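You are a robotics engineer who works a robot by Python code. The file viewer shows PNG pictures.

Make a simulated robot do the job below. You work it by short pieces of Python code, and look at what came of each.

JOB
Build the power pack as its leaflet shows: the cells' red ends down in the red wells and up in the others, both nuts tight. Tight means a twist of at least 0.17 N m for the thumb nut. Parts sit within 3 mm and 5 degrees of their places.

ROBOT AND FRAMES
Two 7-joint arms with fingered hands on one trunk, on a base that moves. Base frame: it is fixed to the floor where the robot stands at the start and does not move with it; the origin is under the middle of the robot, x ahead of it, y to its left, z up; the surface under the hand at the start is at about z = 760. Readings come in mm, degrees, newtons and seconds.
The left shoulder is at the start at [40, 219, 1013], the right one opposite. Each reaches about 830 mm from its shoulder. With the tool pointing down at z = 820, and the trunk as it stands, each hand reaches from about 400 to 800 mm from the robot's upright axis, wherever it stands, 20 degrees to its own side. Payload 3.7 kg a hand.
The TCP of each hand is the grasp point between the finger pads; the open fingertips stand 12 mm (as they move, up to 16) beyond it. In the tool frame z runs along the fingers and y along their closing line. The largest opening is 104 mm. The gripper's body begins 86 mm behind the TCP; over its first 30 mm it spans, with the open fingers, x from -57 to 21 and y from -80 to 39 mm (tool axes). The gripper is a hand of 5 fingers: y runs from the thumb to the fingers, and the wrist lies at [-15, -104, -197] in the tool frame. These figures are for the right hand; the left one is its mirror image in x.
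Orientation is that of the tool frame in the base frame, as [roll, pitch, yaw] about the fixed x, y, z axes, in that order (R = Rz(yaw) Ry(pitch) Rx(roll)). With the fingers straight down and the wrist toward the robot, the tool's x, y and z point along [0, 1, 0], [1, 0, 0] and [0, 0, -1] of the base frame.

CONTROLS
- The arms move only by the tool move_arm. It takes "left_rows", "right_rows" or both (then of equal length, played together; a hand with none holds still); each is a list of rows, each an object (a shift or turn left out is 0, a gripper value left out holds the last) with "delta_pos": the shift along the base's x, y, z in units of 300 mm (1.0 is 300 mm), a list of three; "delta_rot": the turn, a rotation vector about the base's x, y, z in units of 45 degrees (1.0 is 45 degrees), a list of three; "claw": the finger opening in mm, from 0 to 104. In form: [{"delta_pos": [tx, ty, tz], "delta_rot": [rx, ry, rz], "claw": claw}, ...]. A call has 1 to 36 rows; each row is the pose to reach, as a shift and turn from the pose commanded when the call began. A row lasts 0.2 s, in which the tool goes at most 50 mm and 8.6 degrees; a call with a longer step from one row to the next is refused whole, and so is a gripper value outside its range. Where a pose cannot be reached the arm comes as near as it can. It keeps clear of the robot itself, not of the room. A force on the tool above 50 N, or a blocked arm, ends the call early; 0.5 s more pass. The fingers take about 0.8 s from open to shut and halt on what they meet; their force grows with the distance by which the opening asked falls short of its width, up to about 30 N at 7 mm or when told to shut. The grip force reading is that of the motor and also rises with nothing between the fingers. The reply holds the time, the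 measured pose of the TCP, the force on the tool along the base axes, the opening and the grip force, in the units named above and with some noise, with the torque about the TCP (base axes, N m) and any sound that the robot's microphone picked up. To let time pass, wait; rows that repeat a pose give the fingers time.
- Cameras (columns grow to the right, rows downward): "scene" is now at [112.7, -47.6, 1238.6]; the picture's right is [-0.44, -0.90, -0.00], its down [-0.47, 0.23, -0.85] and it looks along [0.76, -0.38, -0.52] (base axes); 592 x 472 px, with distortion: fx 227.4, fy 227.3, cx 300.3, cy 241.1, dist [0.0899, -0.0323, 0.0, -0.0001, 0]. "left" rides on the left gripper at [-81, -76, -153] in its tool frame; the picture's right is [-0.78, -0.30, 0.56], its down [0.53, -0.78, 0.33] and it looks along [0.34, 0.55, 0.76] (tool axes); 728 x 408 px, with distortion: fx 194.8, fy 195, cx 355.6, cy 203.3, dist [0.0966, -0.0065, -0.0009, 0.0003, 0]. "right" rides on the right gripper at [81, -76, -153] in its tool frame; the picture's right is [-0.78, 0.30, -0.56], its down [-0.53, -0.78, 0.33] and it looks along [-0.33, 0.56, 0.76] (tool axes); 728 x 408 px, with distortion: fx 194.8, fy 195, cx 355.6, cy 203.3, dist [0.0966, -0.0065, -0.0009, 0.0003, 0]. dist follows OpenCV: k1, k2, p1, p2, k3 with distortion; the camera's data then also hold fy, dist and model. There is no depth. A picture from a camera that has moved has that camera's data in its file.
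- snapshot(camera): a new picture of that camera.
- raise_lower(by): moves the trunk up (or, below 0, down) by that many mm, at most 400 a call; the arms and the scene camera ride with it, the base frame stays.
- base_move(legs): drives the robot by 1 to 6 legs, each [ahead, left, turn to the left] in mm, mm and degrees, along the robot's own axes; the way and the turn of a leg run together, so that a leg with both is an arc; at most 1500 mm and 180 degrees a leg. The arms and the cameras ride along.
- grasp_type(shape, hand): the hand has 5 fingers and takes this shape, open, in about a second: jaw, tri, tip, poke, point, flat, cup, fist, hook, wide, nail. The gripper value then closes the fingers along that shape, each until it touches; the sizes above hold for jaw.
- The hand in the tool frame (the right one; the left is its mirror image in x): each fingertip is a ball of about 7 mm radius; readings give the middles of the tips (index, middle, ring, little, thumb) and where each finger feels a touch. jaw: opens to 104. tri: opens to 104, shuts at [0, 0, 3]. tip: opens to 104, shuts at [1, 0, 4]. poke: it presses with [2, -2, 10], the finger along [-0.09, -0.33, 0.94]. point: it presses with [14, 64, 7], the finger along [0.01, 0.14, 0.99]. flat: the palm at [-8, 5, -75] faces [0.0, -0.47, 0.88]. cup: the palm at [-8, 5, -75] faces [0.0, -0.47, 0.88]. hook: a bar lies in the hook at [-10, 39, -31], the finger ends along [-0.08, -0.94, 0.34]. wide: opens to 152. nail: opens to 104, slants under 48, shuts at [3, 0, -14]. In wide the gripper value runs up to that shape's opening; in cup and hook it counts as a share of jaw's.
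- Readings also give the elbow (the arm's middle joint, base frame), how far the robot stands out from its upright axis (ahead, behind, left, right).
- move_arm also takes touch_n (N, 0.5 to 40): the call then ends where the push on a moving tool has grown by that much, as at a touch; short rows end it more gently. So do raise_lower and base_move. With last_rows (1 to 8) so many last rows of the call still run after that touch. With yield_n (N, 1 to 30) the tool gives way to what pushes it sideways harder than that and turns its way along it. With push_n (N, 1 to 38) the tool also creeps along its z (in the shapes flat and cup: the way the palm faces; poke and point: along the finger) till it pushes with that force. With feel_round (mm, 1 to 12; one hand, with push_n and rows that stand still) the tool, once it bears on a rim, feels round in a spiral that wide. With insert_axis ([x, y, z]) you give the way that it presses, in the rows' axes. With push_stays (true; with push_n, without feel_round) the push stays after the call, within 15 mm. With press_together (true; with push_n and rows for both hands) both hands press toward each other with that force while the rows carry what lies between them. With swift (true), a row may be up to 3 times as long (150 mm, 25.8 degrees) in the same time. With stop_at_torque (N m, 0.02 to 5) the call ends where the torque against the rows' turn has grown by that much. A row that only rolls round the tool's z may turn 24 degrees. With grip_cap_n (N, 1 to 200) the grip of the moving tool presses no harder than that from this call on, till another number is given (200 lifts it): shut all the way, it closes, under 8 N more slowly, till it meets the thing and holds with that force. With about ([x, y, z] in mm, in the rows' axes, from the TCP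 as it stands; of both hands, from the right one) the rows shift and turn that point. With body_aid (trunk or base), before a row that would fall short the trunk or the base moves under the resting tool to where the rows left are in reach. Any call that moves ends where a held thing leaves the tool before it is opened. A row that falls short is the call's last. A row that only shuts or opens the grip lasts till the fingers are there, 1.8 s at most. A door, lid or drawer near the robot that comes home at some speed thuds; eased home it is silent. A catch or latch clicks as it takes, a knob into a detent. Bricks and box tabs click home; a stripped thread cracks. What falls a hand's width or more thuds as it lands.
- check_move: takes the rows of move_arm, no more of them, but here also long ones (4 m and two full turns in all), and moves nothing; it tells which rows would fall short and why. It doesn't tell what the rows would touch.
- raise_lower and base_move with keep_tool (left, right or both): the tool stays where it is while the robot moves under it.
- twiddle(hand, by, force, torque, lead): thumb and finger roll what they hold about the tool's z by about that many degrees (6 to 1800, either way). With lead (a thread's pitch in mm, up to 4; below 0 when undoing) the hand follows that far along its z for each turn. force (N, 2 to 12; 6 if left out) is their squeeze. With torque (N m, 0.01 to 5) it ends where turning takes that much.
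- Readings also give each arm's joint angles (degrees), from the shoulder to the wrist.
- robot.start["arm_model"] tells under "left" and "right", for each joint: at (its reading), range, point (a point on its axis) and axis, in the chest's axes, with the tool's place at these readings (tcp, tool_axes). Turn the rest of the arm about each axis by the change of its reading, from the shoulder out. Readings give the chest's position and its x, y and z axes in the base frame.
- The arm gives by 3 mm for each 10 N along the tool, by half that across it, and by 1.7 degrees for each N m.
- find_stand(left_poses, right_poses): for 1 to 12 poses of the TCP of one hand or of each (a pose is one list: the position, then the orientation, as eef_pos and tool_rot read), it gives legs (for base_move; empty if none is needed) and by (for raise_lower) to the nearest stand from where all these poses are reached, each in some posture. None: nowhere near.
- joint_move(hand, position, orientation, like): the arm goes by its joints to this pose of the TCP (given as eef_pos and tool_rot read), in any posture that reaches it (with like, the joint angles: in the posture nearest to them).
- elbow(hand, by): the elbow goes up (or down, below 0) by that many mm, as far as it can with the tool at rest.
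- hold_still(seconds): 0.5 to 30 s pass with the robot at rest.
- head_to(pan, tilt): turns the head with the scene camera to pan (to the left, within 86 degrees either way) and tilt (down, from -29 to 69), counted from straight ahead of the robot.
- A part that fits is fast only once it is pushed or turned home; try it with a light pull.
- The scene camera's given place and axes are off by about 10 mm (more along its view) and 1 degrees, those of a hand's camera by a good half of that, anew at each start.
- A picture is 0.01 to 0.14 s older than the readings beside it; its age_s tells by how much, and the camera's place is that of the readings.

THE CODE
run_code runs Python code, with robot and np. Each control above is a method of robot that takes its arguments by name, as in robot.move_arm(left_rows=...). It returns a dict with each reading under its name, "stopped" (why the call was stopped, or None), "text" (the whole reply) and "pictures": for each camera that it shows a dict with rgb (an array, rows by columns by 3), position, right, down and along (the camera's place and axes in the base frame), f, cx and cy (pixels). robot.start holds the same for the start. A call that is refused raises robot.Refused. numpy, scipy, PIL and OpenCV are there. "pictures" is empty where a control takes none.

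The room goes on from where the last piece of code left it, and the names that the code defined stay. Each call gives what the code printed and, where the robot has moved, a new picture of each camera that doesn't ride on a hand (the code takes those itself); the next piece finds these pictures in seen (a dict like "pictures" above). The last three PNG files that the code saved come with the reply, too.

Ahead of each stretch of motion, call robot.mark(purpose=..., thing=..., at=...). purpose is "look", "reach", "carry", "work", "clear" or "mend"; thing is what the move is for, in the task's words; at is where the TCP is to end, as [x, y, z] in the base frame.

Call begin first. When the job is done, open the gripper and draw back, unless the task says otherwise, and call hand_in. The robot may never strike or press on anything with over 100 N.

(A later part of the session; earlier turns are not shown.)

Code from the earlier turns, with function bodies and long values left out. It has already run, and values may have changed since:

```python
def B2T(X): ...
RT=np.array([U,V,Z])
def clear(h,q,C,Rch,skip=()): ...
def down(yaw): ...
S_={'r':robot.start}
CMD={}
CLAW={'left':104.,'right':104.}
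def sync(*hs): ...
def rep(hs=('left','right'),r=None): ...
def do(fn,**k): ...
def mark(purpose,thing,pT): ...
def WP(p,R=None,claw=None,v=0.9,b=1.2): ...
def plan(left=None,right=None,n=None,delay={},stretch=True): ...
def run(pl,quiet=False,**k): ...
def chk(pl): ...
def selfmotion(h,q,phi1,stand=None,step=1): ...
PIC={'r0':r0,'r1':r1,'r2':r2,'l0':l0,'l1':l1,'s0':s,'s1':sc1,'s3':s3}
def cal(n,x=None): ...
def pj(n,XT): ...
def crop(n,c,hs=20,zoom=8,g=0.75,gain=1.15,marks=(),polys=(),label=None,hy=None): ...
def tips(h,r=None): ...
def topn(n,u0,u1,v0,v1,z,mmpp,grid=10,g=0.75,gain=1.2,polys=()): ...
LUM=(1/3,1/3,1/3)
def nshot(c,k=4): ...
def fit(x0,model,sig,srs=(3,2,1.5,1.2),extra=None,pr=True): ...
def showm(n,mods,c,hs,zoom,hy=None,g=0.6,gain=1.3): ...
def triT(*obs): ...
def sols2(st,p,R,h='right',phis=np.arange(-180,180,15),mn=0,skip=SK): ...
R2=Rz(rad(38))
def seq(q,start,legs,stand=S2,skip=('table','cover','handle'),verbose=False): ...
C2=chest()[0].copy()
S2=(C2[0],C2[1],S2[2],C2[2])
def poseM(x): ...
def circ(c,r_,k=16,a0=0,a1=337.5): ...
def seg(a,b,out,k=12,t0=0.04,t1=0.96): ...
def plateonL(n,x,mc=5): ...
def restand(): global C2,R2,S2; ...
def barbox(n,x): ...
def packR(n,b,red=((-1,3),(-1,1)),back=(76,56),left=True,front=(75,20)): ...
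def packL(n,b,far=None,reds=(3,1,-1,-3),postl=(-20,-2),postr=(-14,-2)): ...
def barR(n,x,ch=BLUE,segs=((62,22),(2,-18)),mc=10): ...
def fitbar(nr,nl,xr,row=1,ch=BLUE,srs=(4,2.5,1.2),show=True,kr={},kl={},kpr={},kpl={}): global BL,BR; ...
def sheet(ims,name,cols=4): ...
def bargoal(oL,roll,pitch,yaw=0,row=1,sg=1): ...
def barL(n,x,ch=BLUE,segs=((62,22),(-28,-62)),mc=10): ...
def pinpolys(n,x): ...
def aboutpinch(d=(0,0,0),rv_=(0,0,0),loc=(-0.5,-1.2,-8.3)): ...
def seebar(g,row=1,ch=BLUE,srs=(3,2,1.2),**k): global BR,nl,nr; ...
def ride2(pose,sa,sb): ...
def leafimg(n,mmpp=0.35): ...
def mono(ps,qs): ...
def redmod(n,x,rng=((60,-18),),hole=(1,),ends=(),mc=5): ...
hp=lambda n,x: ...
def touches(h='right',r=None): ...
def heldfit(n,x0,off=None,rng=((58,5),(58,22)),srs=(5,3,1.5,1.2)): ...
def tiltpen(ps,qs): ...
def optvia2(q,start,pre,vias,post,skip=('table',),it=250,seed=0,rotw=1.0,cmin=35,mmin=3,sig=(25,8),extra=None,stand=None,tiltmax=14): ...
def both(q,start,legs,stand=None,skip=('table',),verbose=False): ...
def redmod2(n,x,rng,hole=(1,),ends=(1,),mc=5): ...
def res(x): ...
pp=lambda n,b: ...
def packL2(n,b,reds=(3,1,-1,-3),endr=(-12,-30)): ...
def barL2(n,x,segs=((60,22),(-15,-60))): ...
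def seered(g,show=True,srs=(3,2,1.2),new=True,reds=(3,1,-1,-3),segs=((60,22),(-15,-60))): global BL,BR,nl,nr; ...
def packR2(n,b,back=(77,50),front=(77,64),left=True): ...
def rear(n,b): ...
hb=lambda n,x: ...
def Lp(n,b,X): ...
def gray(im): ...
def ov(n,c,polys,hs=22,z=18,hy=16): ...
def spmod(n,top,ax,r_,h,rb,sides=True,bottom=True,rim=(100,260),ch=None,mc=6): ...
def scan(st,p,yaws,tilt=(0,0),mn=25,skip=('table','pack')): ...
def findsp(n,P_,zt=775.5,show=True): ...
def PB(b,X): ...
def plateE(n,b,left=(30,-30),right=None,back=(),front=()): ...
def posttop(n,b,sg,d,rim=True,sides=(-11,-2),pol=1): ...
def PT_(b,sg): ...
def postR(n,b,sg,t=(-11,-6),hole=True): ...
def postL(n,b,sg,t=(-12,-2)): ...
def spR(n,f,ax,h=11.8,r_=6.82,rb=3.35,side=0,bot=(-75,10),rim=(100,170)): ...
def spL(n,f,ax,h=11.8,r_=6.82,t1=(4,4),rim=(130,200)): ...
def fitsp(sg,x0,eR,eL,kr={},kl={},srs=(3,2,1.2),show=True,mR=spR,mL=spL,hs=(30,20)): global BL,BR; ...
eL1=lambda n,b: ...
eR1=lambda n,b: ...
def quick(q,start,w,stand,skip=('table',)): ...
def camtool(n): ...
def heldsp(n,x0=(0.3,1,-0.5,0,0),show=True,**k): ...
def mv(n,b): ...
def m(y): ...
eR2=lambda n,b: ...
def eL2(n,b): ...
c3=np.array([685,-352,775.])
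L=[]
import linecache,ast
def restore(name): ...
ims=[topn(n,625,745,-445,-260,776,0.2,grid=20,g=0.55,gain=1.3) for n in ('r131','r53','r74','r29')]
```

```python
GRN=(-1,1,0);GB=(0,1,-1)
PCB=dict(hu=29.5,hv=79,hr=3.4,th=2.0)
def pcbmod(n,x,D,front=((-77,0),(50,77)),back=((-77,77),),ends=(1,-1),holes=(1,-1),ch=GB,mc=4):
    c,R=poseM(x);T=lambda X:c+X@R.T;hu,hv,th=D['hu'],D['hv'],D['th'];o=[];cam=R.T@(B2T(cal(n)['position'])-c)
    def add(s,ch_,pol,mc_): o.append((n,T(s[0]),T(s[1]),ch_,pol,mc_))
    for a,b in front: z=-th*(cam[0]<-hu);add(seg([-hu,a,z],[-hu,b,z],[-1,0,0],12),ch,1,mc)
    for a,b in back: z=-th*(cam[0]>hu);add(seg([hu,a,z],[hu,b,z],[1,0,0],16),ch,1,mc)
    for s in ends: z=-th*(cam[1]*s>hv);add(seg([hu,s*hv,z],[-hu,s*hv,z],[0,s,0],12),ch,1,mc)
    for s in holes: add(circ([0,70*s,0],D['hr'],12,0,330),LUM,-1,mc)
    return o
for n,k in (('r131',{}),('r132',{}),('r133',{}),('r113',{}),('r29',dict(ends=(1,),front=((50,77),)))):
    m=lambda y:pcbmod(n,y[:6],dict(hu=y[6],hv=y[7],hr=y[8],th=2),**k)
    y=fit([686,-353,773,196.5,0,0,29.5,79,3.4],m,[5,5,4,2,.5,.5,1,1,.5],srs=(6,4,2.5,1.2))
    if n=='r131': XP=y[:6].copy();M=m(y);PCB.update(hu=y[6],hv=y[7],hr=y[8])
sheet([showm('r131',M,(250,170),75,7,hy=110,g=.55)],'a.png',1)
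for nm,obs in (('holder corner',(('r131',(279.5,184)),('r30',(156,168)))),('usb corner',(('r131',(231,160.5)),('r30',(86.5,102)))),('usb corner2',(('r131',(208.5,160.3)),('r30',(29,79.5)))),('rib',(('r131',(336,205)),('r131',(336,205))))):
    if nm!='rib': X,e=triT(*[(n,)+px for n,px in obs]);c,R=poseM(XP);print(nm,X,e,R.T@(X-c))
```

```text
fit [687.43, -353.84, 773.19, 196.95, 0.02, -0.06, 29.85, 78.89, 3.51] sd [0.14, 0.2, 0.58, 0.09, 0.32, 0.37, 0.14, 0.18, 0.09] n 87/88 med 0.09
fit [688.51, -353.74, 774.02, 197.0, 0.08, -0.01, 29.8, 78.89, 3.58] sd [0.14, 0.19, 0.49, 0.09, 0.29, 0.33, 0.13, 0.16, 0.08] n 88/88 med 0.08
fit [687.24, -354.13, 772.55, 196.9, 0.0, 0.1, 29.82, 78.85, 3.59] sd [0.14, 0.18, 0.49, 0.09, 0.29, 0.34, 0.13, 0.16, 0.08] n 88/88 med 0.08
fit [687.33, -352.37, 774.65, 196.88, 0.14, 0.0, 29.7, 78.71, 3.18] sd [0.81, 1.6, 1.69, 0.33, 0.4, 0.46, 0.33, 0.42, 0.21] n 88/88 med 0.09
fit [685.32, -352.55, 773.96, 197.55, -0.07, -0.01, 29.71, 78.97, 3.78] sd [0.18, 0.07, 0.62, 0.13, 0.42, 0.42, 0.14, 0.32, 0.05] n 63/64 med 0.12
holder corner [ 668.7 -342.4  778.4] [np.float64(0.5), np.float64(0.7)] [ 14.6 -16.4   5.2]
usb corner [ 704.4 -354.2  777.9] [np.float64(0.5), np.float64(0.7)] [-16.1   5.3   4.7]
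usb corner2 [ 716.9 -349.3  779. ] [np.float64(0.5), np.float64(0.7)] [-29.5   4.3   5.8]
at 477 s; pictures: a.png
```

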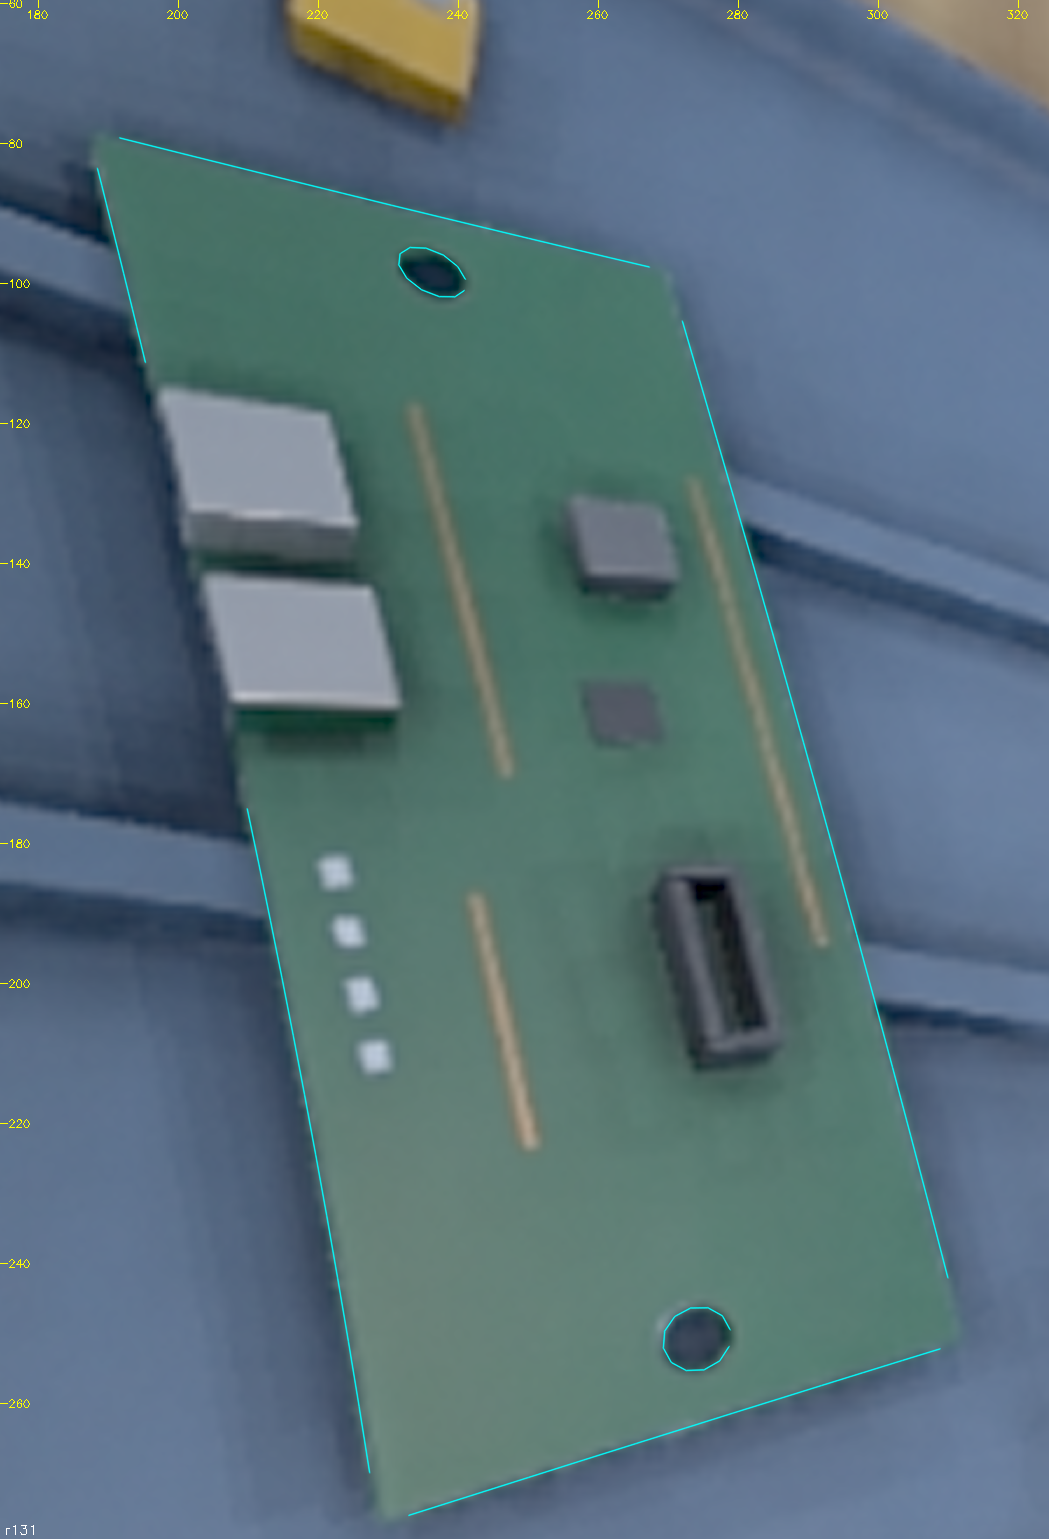

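```python
restand();PCB.update(hu=29.85,hv=78.9,hr=3.5);XP=np.array([687.5,-353.7,773.3,196.9,0,0]);cP,RP=poseM(XP)
Rp_=down(196.9);gp=cP+RP@[0,9,0];gp[2]=775.5;print(gp);sols2(S2,gp,Rp_,phis=np.arange(-120,181,15),mn=10,skip=('table',))
q0=np.array(S_['r']['right_joint angles']);p0,R0_=CMD['right']
up=[WP(p0+[0,0,42],R0_,v=.55,b=.3),WP((670,370,930),down(0))]
qu,stu=seq(q0,CMD['right'],[('up',up)],stand=S2,skip=('table','pack'))
post=[WP(gp+[0,10,65],Rp_,78,v=.7,b=.5),WP(gp+[0,0,25],Rp_,v=.5)]
for ph in (15,0):
    qs_=selfmotion('right',qu,ph);print(ph,np.round(qs_[-1]),min(clear('right',q,C2,R2,('table',))[0] for q in qs_))
    globals()['wp%d'%ph]=optvia2(qs_[-1],stu,[],[((735,200,950),down(-25)),((705,-100,940),down(-95))],post,it=250,mmin=2,cmin=35,tiltmax=25)
```

```text
[ 690.1 -362.3  775.5]
   phi -105 [57, 52, 137, 27, -131, -84, 127] 44 wall12 m 3
   phi -105 [57, 52, 137, 27, 49, 84, -53] 44 wall12 m 3
   phi -90 [53, 49, 126, 27, -116, -87, 125] 44 wall12 m 15
   phi -90 [53, 49, 126, 27, 64, 87, -55] 44 wall12 m 15
   phi -75 [48, 48, 114, 27, -102, -90, 124] 44 wall12 m 18
   phi -75 [48, 48, 114, 27, 78, 90, -56] 44 wall12 m 18
   phi -60 [44, 47, 103, 27, -87, -94, 124] 44 wall12 m 15
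   phi -60 [44, 47, 103, 27, 93, 94, -56] 44 wall12 m 15
   phi -45 [39, 46, 92, 27, -72, -97, 125] 44 wall12 m 11
   phi -45 [39, 46, 92, 27, 108, 97, -55] 44 wall12 m 11
   phi -30 [34, 46, 81, 27, -58, -101, 126] 40 leaf2 m 8
   phi -30 [34, 46, 81, 27, 122, 101, -54] 40 leaf2 m 8
   phi -15 [29, 47, 70, 27, -43, -103, 128] 36 leaf2 m 5
   phi -15 [29, 47, 70, 27, 137, 103, -52] 36 leaf2 m 5
   phi 0 [25, 49, 58, 27, -27, -105, 132] 31 leaf3 m 3
   phi 0 [25, 49, 58, 27, 153, 105, -48] 31 leaf3 m 3
   phi 15 [21, 51, 47, 27, -12, -107, 135] 28 leaf3 m 2
   phi 30 [17, 53, 35, 27, 4, -107, 139] 29 leaf3 m 2
   phi 45 [15, 56, 22, 27, 20, -106, 142] 32 leaf3 m 2
   phi 60 [13, 59, 9, 27, 35, -104, 146] 37 leaf3 m 4
   phi 60 [13, 59, 9, 27, -145, 104, -34] 37 leaf3 m 4
   phi 75 [13, 63, -5, 27, 50, -102, 148] 44 wall12 m 6
   phi 75 [13, 63, -5, 27, -130, 102, -32] 44 wall12 m 6
   phi 90 [14, 66, -21, 27, 65, -99, 150] 44 wall12 m 9
   phi 90 [14, 66, -21, 27, -115, 99, -30] 44 wall12 m 9
   phi 105 [19, 69, -40, 27, 80, -96, 152] 44 wall12 m 13
   phi 105 [19, 69, -40, 27, -100, 96, -28] 44 wall12 m 13
   phi 120 [26, 71, -62, 27, 94, -92, 152] 44 wall12 m 14
   phi 120 [26, 71, -62, 27, -86, 92, -28] 44 wall12 m 16
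   phi 135 [36, 72, -86, 27, 109, -88, 151] 44 wall12 m 15
   phi 135 [36, 72, -86, 27, -71, 88, -29] 44 wall12 m 18
   phi 150 [47, 71, -110, 27, 124, -85, 149] 44 wall12 m 16
   phi 150 [47, 71, -110, 27, -56, 85, -31] 44 wall12 m 18
   phi 165 [55, 70, -133, 27, 138, -83, 147] 44 wall12 m 7
   phi 165 [55, 70, -133, 27, -42, 83, -33] 44 wall12 m 7
up       sim right 7 rows: clr 103 cover15 @0 lim 13@6 err 0.0 dq 6 end [74, 23, -83, 84, 39, -96, 99] phi 80
15 [  41.   -2.  -25.   84.  -18. -104.   55.] 45.704758796187434
cost 26.1 [27, 'clr 36 m 1 err 0.0 dq 13 phi -43', 'clr 37 m 8 err 0.1 dq 13 phi -49'] [[728, 177, 959, -14, 4, -7], [700, -141, 906, 15, 6, -17]]
0 [  38.  -11.  -14.   84.  -31. -100.   45.] 39.356697080460776
cost 26.1 [27, 'clr 35 m 2 err 0.1 dq 10 phi -43', 'clr 36 m 8 err 0.1 dq 12 phi -49'] [[728, 159, 971, -12, 4, -11], [688, -136, 904, 18, 10, -7]]
at 477 s; pictures: none, as the robot has not moved
```

```python
for sd in (0,1):
    globals()['wh%d'%sd]=optvia2(qu,stu,[],[((660,80,880),down(-45)),((660,-230,850),down(-110))],post,it=250,mmin=7,cmin=40,tiltmax=20,seed=sd)
both(qu,stu,[('go',wh0+[WP(gp,Rp_,v=.2)])],verbose=3);
```

```text
cost 24.9 [27, 'clr 44 m 9 err 0.0 dq 10 phi 132', 'clr 44 m 9 err 0.0 dq 10 phi 132'] [[679, 67, 880, 0, 0, 8], [688, -287, 838, -1, 1, -12]]
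cost 24.7 [26, 'clr 44 m 8 err 0.1 dq 11 phi 130', 'clr 44 m 8 err 0.1 dq 11 phi 130'] [[683, 67, 868, 1, -1, 4], [684, -231, 826, 3, 4, -23]]
go          0 [670.4 357.7 928. ] [ 73  24 -83  87  39 -97 100] phi 80 119 leaf1 err 0.0
    3 [674.  237.6 908.2] [  67   41  -81  104   39 -105  114] phi 81 98 leaf1 err 0.0
    6 [678.1 104.9 886.3] [  60   59  -79  116   40 -106  127] phi 86 93 leaf1 err 0.0
    9 [681.2  -8.1 871.2] [  53   73  -77  117   47 -104  141] phi 95 100 leaf2 err 0.0
    12 [ 683.7 -104.6  859.9] [ 49  83 -77 112  56 -99 152] phi 104 104 wall16 err 0.0
    15 [ 686.2 -201.2  848.6] [ 45  90 -78 100  68 -92 157] phi 114 70 wall16 err 0.0
    18 [ 688.4 -287.5  839.4] [ 43  91 -81  81  81 -87 157] phi 122 52 wall16 err 0.0
    21 [ 689.3 -322.2  839.5] [ 43  89 -82  66  93 -89 159] phi 124 52 wall16 err 0.0
    24 [ 690.1 -351.9  835.9] [ 41  85 -82  47 103 -92 160] phi 128 45 wall12 err 0.0
    27 [ 690.1 -362.3  775.5] [ 36  72 -84  27 108 -89 151] phi 134 44 wall12 err 0.0
 sim right 28 rows: clr 44 wall12 @27 lim 9@5 err 0.1 dq 9 end [36, 72, -84, 27, 108, -89, 151] phi 134
go          0 [670.4 357.7 928. ] [ 73  24 -83  87  39 -97 100] phi 80 119 leaf1 err 0.0
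    3 [674.  237.6 908.2] [  67   41  -81  104   39 -105  114] phi 81 98 leaf1 err 0.0
    6 [678.1 104.9 886.3] [  60   59  -79  116   40 -106  127] phi 86 93 leaf1 err 0.0
    9 [681.2  -8.1 871.2] [  53   73  -77  117   47 -104  141] phi 95 100 leaf2 err 0.0
    12 [ 683.7 -104.6  859.9] [ 49  83 -77 112  56 -99 152] phi 104 104 wall16 err 0.0
    15 [ 686.2 -201.2  848.6] [ 45  90 -78 100  68 -92 157] phi 114 70 wall16 err 0.0
    18 [ 688.4 -287.5  839.4] [ 43  91 -81  81  81 -87 157] phi 122 52 wall16 err 0.0
    21 [ 689.3 -322.2  839.5] [ 43  89 -82  66  93 -89 159] phi 124 52 wall16 err 0.0
    24 [ 690.1 -351.9  835.9] [ 41  85 -82  47 103 -92 160] phi 128 45 wall12 err 0.0
    27 [ 690.1 -362.3  775.5] [ 36  72 -84  27 108 -89 151] phi 134 44 wall12 err 0.0
 sim right 28 rows: clr 44 wall12 @27 lim 2@5 err 0.1 dq 9 end [36, 72, -84, 27, 108, -89, 151] phi 134
at 477 s; pictures: none, as the robot has not moved
```

```python
mark('clear','orange spacer',(660,380,910))
p0,R0_=CMD['right'];r=run({'right':[(p0+[0,0,1.5],R0_,21.)]},quiet=True)
r=run(plan(right=[WP(p0+[0,0,42],R0_,v=.55,b=.3),WP((655,385,910),down(8))]))
r=do('grasp_type',shape='tri',hand='right');CLAW['right']=104.
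nl=nshot('l',6);nr=nshot('r',6)
sheet([crop(nr,pj(nr,[636,482,845])[0],110,5,hy=80,g=0.55),crop(nl,pj(nl,[636,478,842])[0],75,6,hy=60,g=0.55)],'a.png',2)
wh0[0]['claw']=80.;both(S_['r']['right_joint angles'],CMD['right'],[('go',wh0+[WP(gp,Rp_,v=.2)])]);pl=plan(right=wh0);chk(pl)
```

```text
t 479.6 chest [ 140.2  104.5 1218.2] hd 39.5 ["right joints allow a turn about the tool's z of: [70.0, -150.0]"]
  right [654.9 385.5 908.8] err [-0.1  0.5 -1.2] [-0.2 -0.1  0.2] F [ 0.2  0.8 -0.1] w 21.1 g 0.0 | q [72, 22, -84, 85, 36, -90, 94] phi 80 clr 102 pack15
go       sim right 29 rows: clr 44 wall12 @28 lim 9@6 err 0.1 dq 8 end [35, 72, -83, 27, 107, -89, 151] phi 133
go       sim right 29 rows: clr 44 wall12 @28 lim 3@6 err 0.1 dq 8 end [35, 72, -83, 27, 107, -89, 151] phi 133
28 rows; every row is in reach
at 481 s; pictures: scene, a.png
```

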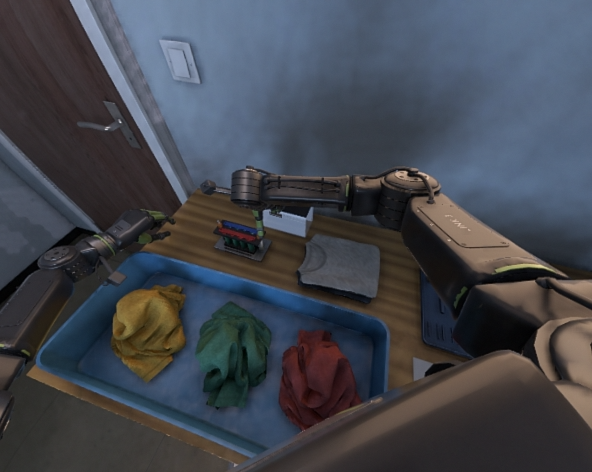

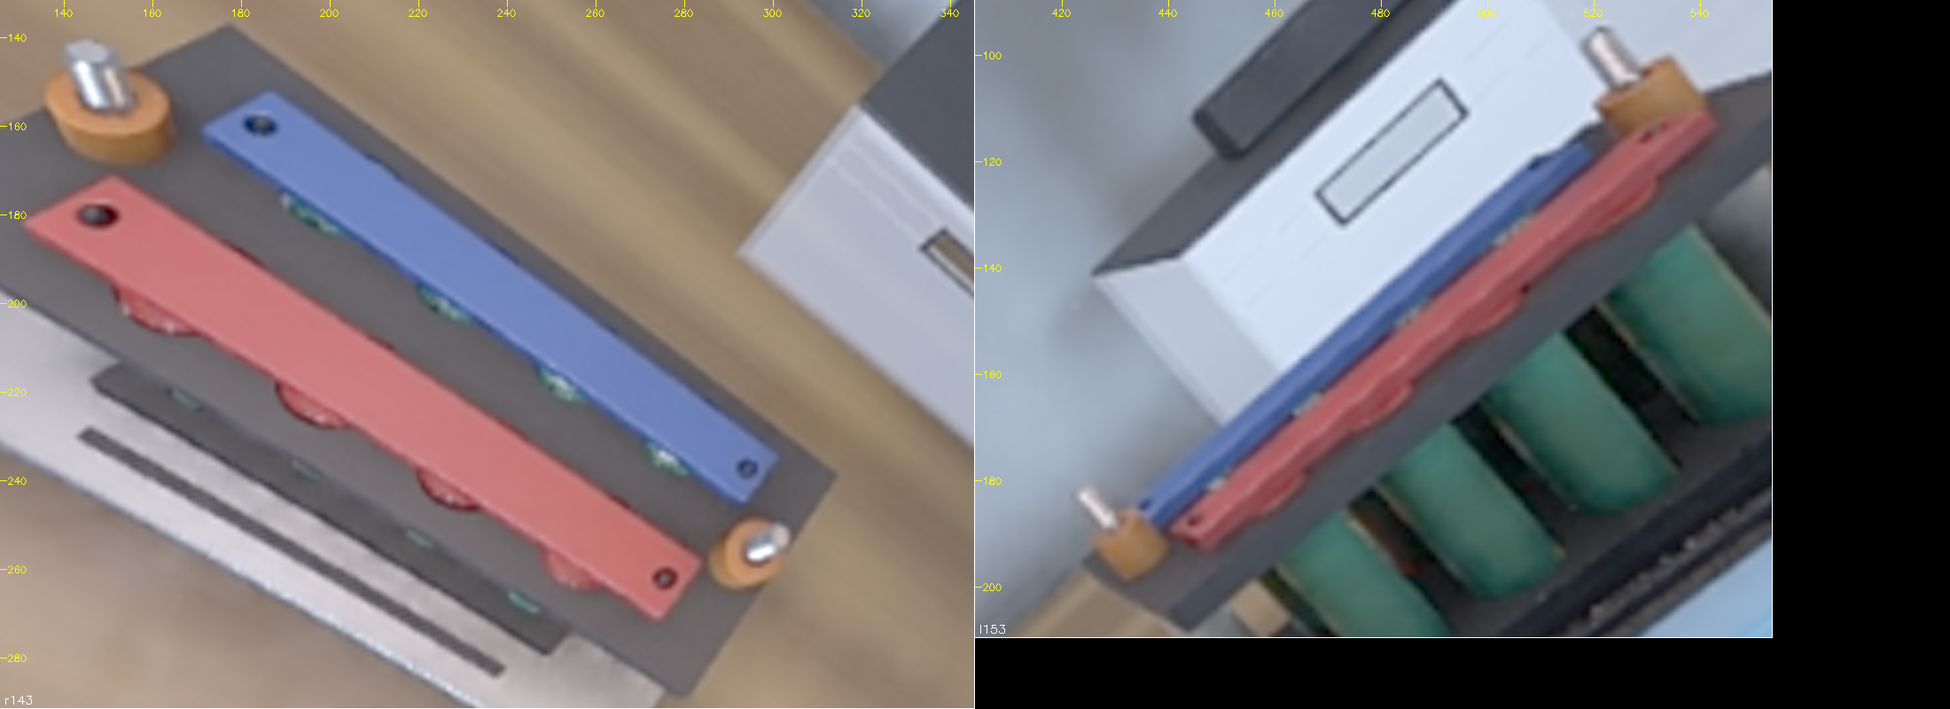

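```python
mark('reach','circuit board',gp)
r=run(pl);n=nshot('r',6);print(np.array(S_['r']['right_fingertips']))
kp=dict(front=((48,77),),back=((40,77),),ends=(1,),holes=(1,))
m=lambda y:pcbmod(n,y,PCB,**kp)
xp=fit(XP,m,[4,4,2,1.5,.3,.3],srs=(5,3,1.5,1.2))
sheet([crop(n,(350,240),110,6,hy=85,g=.55,polys=[pj(n,q[1]) for q in m(xp)],marks=pj(n,tips('right')))],'a.png',1)
p,R=camtool(n);print(R.T@(xp[:3]-p),p)
```

```text
t 487.6 chest [ 139.9   99.8 1216.2] hd 39.5 ["right joints allow a turn about the tool's z of: [10.0, -240.0]"]
  right [ 690.2 -362.1  799.6] err [ 0.1  0.2 -0.9] [0.1 0.3 0.2] F [ 0.9  0.3 -0.6] w 79.4 g 0.1 | q [34, 78, -77, 37, 104, -91, 156] phi 129 clr 44 wall12
[[  7.8  46.2   4. ]
 [ -9.2  46.1   4. ]
 [-24.8  -6.9 -56.1]
 [-37.   -7.8 -61.9]
 [ -0.1 -47.    2.5]]
fit [689.48, -354.43, 772.37, 196.87, 0.0, 0.05] sd [0.57, 0.19, 0.77, 0.42, 0.29, 0.29] n 52/52 med 0.09
[-7.7 -0.9 27.2] [ 691.  -362.1  799.5]
at 488 s; pictures: scene, a.png
```

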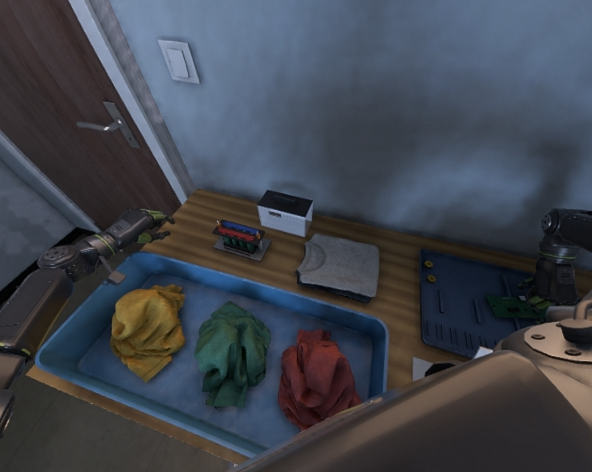

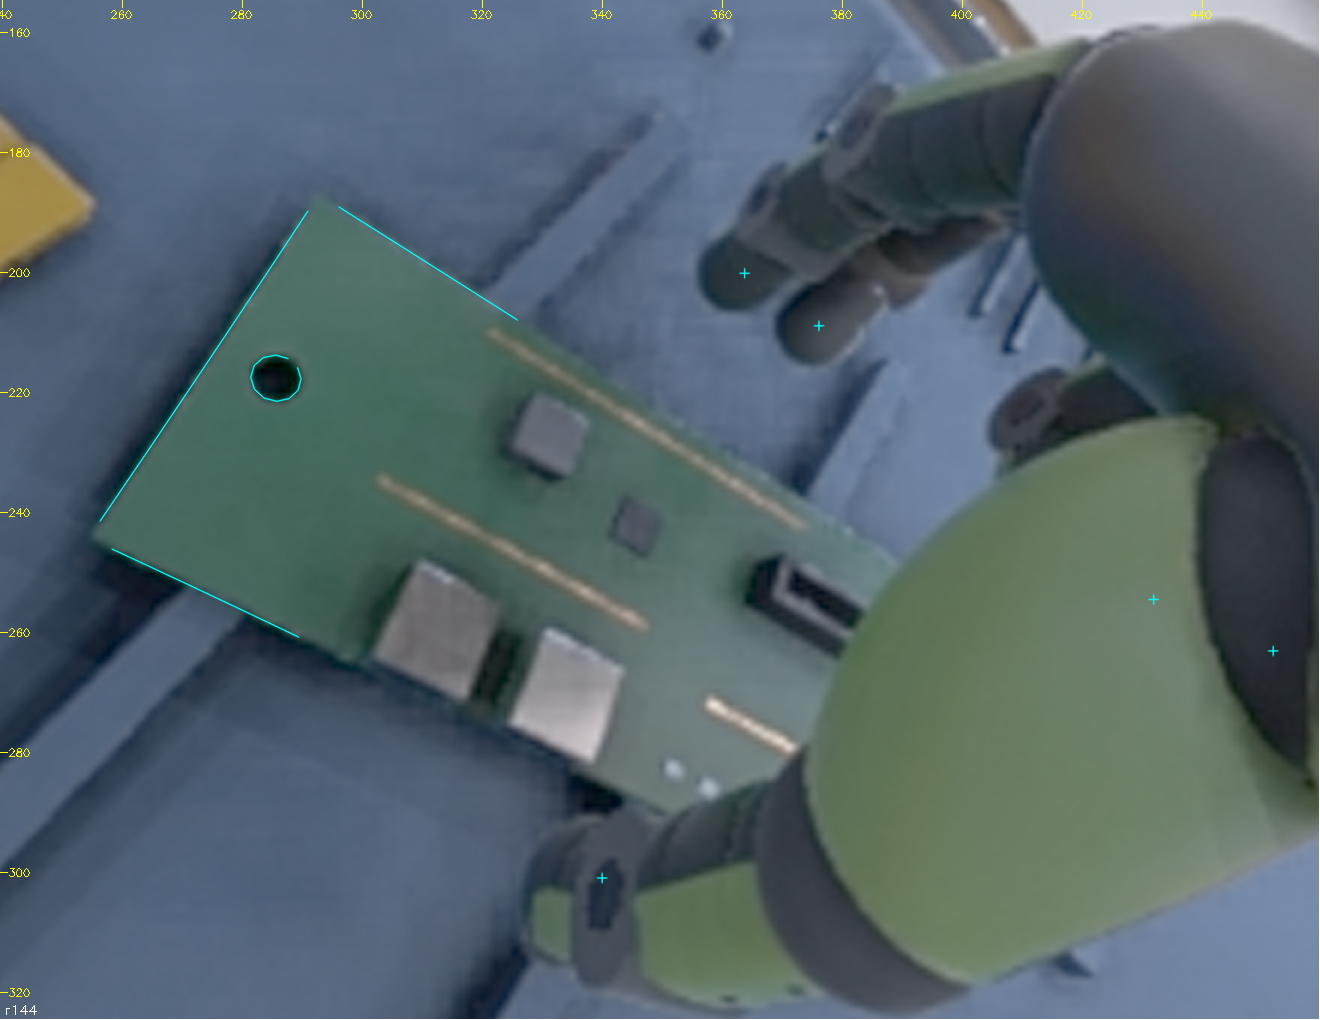

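```python
p0,R0_=CMD['right'];g=p0+R0_@[1.8,-0.3,0];g[2]=774.8
r=run(plan(right=[WP(g+[0,0,10],R0_,73,v=.35,b=.1),WP(g-[0,0,1.5],R0_,v=.12)]),touch_n=3);print(touches(),np.array(S_['r']['right_fingertips'])[[0,1,4]])
n=nshot('r',6);xp=fit(xp,m,[4,4,3,1.5,.3,.3],srs=(4,3,1.5,1.2));p,R=camtool(n);print(R.T@(xp[:3]-p),p)
sheet([crop(n,(350,240),110,6,hy=85,g=.55,polys=[pj(n,q[1]) for q in m(xp)],marks=pj(n,tips('right')))],'a.png',1)
```

```text
STOPPED: stopped in row 3 (right hand): the force on the tool changed by as much as was asked; the commanded pose now lies on the row's line, as far along as the tool got
t 489.5 chest [ 140.    99.8 1216.1] hd 39.5 ["right joints allow a turn about the tool's z of: [0.0, -140.0]", "stopped in row 3 (right hand): the force on the tool changed by as much as was asked; the commanded pose now lies on the row's line, as far along as the tool got"]
  right [ 691.4 -363.5  775. ] err [0. 0. 0.] [0. 0. 0.] F [-0.3  0.3  0.1] w 74.8 g 0.1 | q [36, 72, -83, 27, 107, -89, 151] phi 133 clr 43 wall12
[] [[  8.4  43.4   4.5]
 [ -8.6  43.9   4.1]
 [  0.2 -45.3   2.7]]
fit [687.68, -355.68, 773.95, 197.0, 0.02, 0.04] sd [0.57, 0.18, 0.73, 0.42, 0.29, 0.29] n 50/52 med 0.06
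[-10.5  -0.1   2.5] [ 690.7 -365.8  776.4]
at 489 s; pictures: scene, a.png
```

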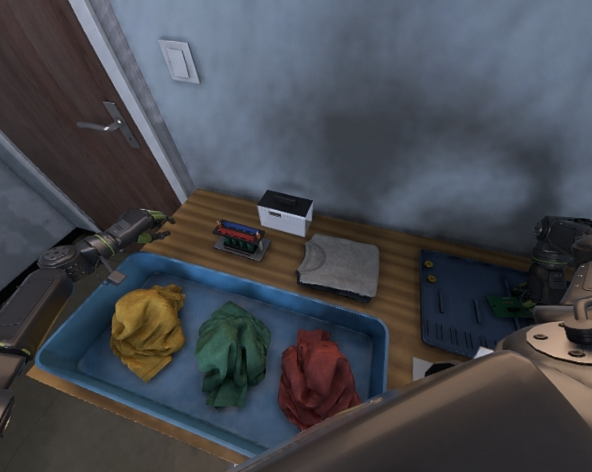

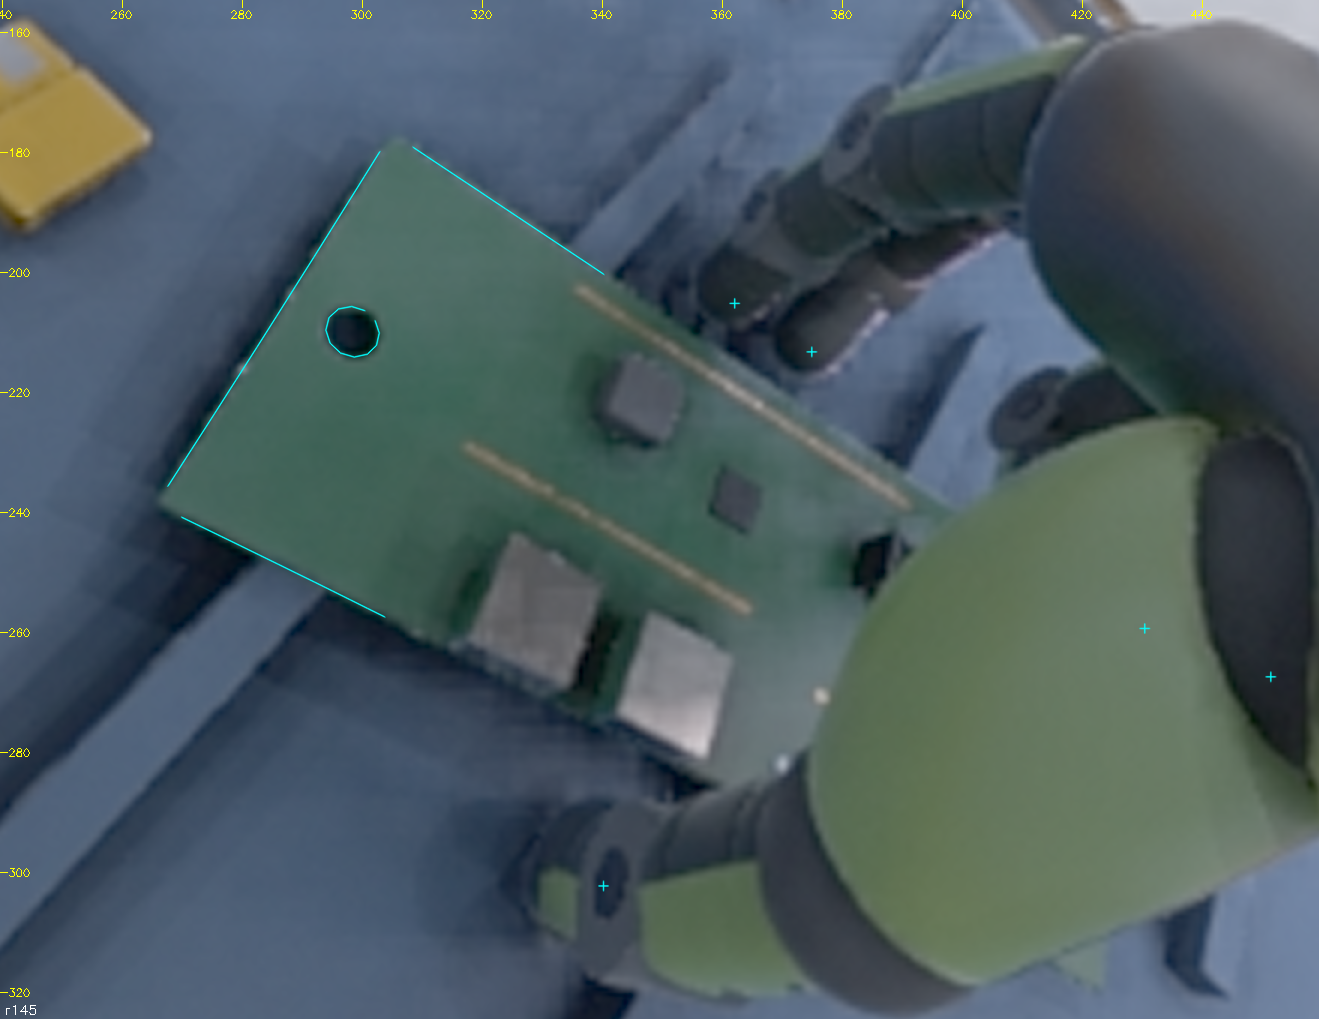

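```python
r=do('move_arm',right_rows=[{'claw':73.},{'claw':73.},{'claw':0.}],push_n=2.5,grip_cap_n=9);CLAW['right']=0.;sync('right');rep(('right',));print(touches(),np.array(S_['r']['right_fingertips'])[[0,1,4]])
n=nshot('r',6);xp=fit(xp,m,[4,4,3,2,2,2],srs=(4,3,1.5,1.2));p,R=camtool(n);print(R.T@(xp[:3]-p),p)
sheet([crop(n,(350,240),110,6,hy=85,g=.55,polys=[pj(n,q[1]) for q in m(xp)],marks=pj(n,tips('right')))],'a.png',1)
```

```text
t 490.6 chest [ 139.8  100.2 1216.1] hd 39.5 ['left_mean force: [0.16, -0.44, -0.11]', 'right_mean force: [0.38, 0.01, 2.61]', 'right_touch: [[11.6, 36.3, 10.6], [-13.1, 35.6, 11.6], -, -, [4.0, -46.8, 11.1]]', "right joints allow a turn about the tool's z of: [0.0, -150.0]"]
  right [ 691.6 -364.6  774.8] err [0. 0. 0.] [0. 0. 0.] F [-0.8  0.1  2.6] w 62.4 g 0.1 | q [35, 72, -83, 27, 107, -89, 151] phi 133 clr 44 wall12
[array([11.6, 36.3, 10.6]), array([-13.1,  35.6,  11.6]), array([  4. , -46.8,  11.1])] [[  7.5  35.2   4. ]
 [ -8.7  35.5   2.9]
 [  0.1 -42.5   3.5]]
fit [688.94, -353.74, 773.25, 197.77, 0.03, 0.55] sd [0.72, 0.19, 1.72, 0.47, 1.04, 1.09] n 52/52 med 0.08
[-11.4  -2.    1.9] [ 690.3 -365.3  775.1]
at 491 s; pictures: scene, a.png
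```

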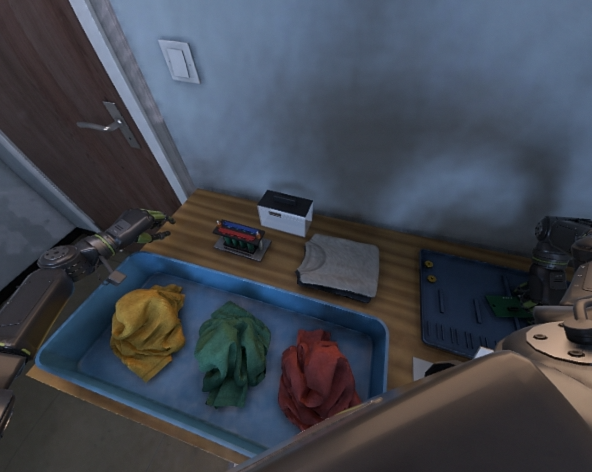

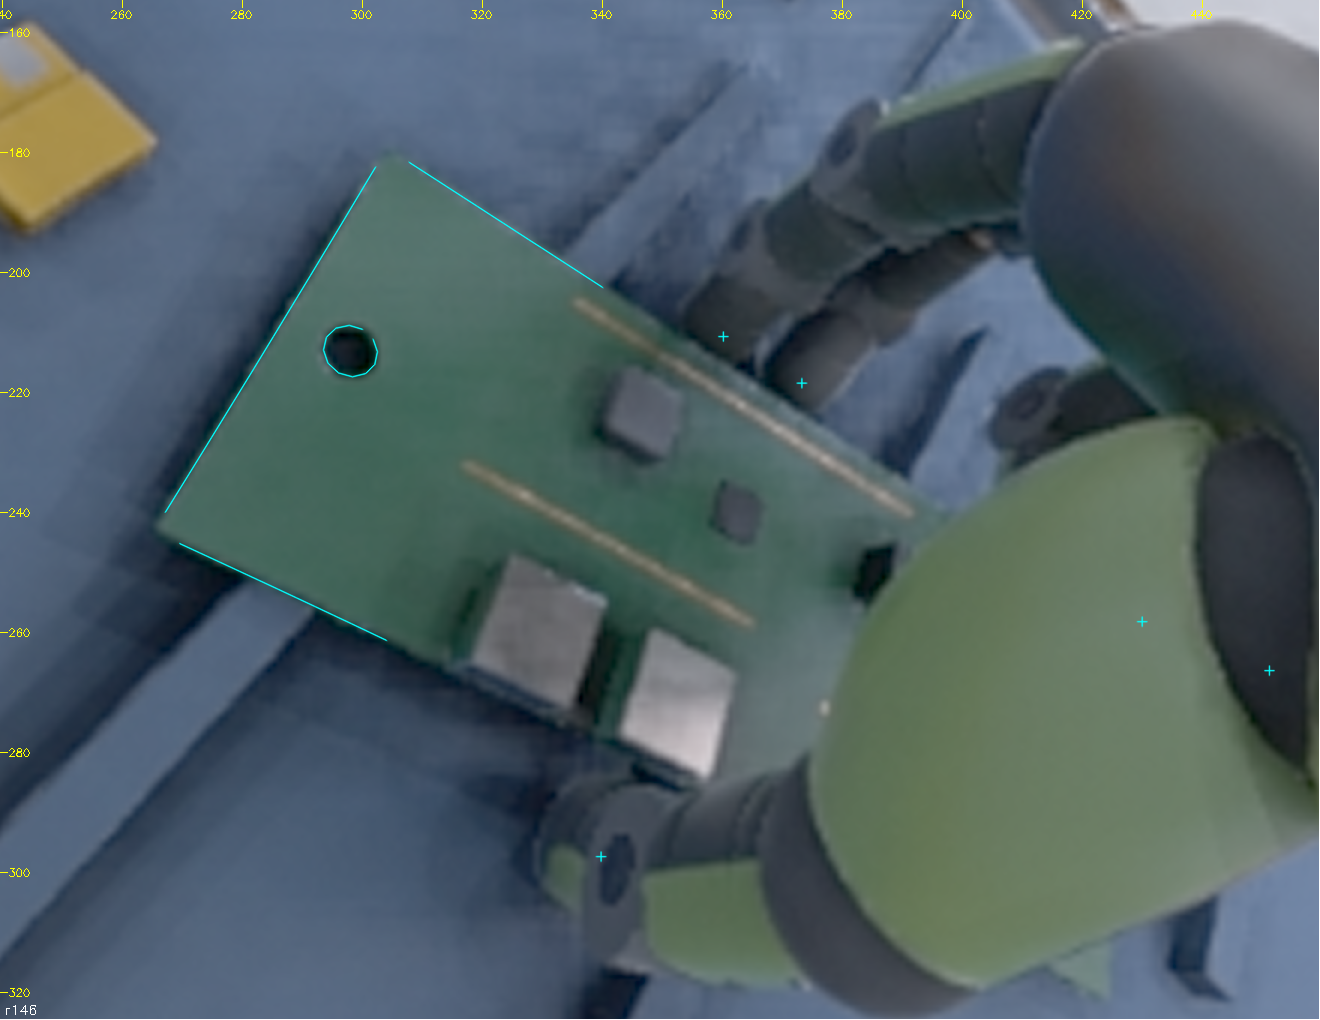

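```python
r=do('hold_still',seconds=0.5);rep(('right',));print(touches(),np.array(S_['r']['right_fingertips'])[[0,1,4]])
n=nshot('r',6);xp=fit(xp,m,[4,4,3,2,2,2],srs=(4,3,1.5,1.2));p,R=camtool(n);print(R.T@(xp[:3]-p),p)
sheet([crop(n,(350,240),110,6,hy=85,g=.55,polys=[pj(n,q[1]) for q in m(xp)],marks=pj(n,tips('right')))],'a.png',1)
```

```text
t 491.1 chest [ 139.7  100.1 1216.1] hd 39.5 ['left_mean force: [0.12, -0.16, -0.22]', 'right_mean force: [0.25, -0.27, 2.55]', 'right_touch: [[11.1, 31.5, 9.4], [-9.7, 27.3, 6.5], -, -, [0.9, -37.7, 6.8]]']
  right [ 691.3 -364.8  775. ] err [-0.4 -0.2  0.2] [-0.   0.1  0. ] F [ 0.5 -0.4  1.8] w 57.0 g 8.6 | q [35, 72, -83, 27, 107, -89, 151] phi 133 clr 44 wall12
[array([11.1, 31.5,  9.4]), array([-9.7, 27.3,  6.5]), array([  0.9, -37.7,   6.8])] [[  8.6  32.8   3.8]
 [ -8.7  33.2   4.4]
 [  0.  -40.1   2.5]]
fit [690.49, -353.23, 773.16, 198.11, 0.13, 0.53] sd [0.71, 0.2, 1.72, 0.48, 1.06, 1.12] n 51/52 med 0.09
[-11.5  -4.1   2.2] [ 690.  -365.4  775.3]
at 491 s; pictures: scene, a.png
```

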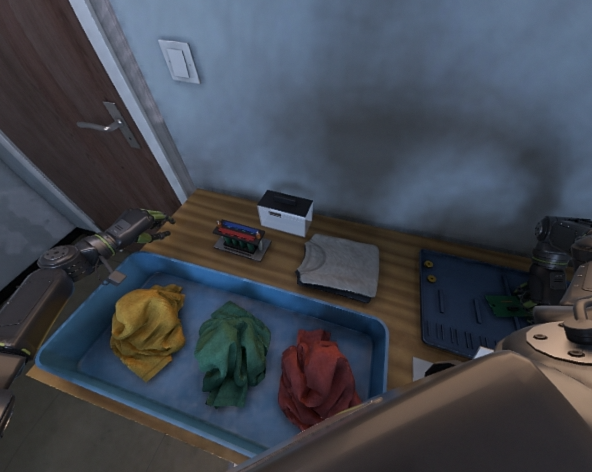

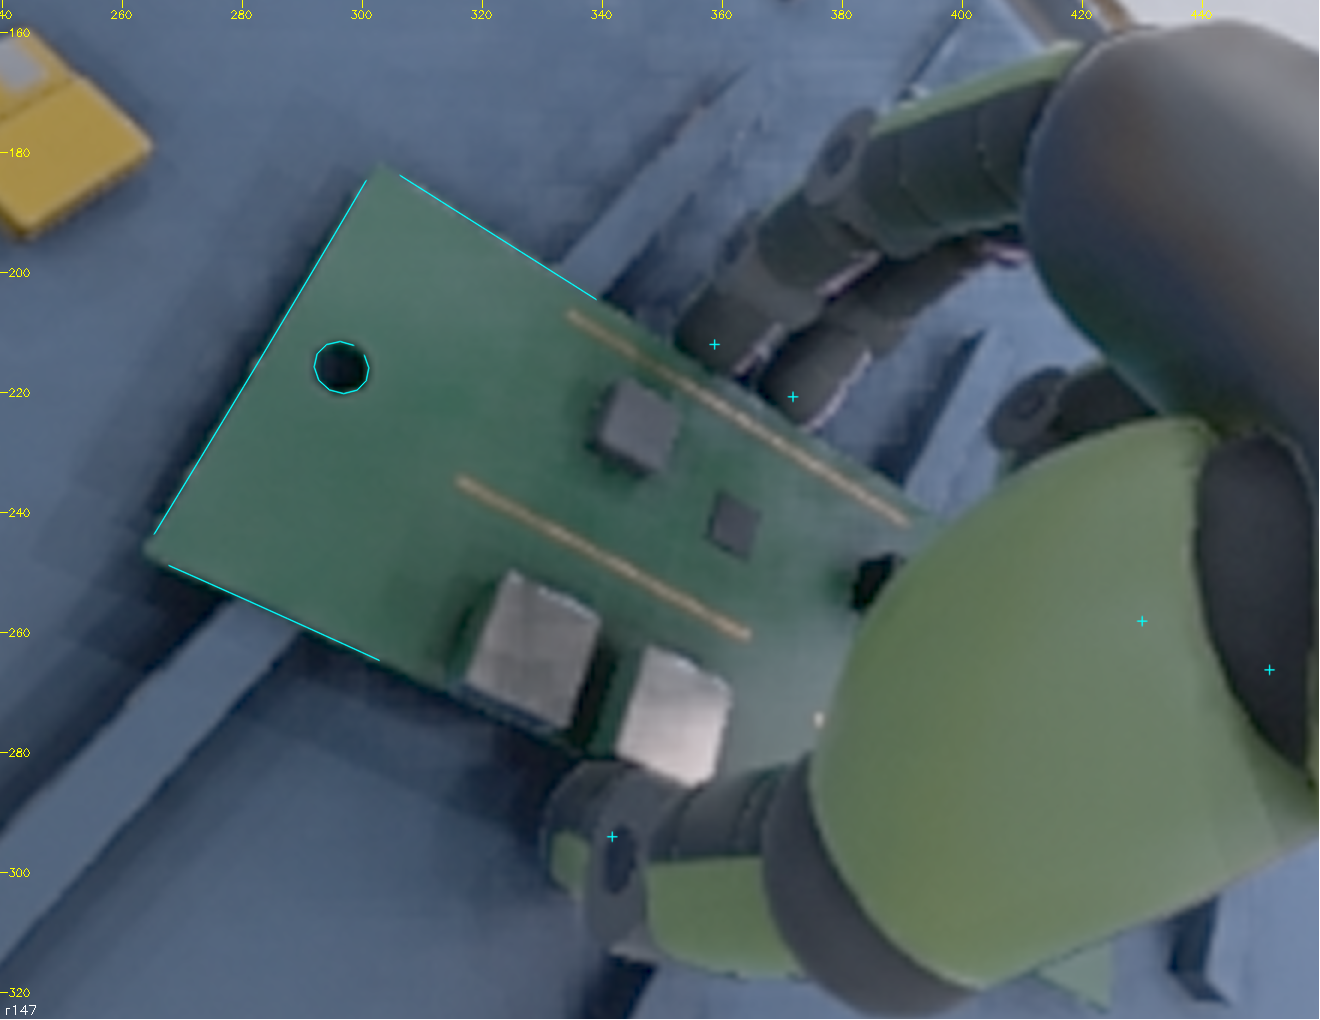

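```python
mark('carry','circuit board',(636,493,850))
p0,R0_=CMD['right'];r=run({'right':[(p0+[0,0,d],R0_,None) for d in (3,8,15)]});print(touches(),np.array(S_['r']['right_fingertips'])[[0,1,4]])
n=nshot('r',6);xp2=fit(xp+[0,0,15,0,0,0],m,[4,4,4,2,4,4],srs=(5,3,1.5,1.2));p,R=camtool(n);print(R.T@(xp2[:3]-p),p)
sheet([crop(n,(350,240),110,6,hy=85,g=.55,polys=[pj(n,q[1]) for q in m(xp2)],marks=pj(n,tips('right')))],'a.png',1)
```

```text
t 492.2 chest [ 139.9   99.7 1216.1] hd 39.5 ['right_touch: [[8.0, 26.9, 4.3], [-8.9, 26.7, 4.5], -, -, [-0.2, -32.8, 2.7]]', "right joints allow a turn about the tool's z of: [10.0, -150.0]"]
  right [ 691.7 -363.9  790.1] err [0.1 0.7 0.3] [-0.   0.1  0. ] F [-0.7 -0.4 -0.3] w 53.8 g 9.2 | q [36, 76, -83, 33, 106, -90, 154] phi 132 clr 43 wall12
[array([ 8. , 26.9,  4.3]), array([-8.9, 26.7,  4.5]), array([ -0.2, -32.8,   2.7])] [[  8.6  32.8   3.8]
 [ -8.2  31.9   3.7]
 [ -0.3 -37.5   2.2]]
fit [690.83, -353.18, 788.82, 197.67, 2.37, 0.56] sd [0.77, 0.2, 2.16, 0.38, 1.21, 1.25] n 52/52 med 0.06
[-11.3  -3.6   1.8] [ 690.8 -365.1  790.6]
at 492 s; pictures: scene, a.png
```

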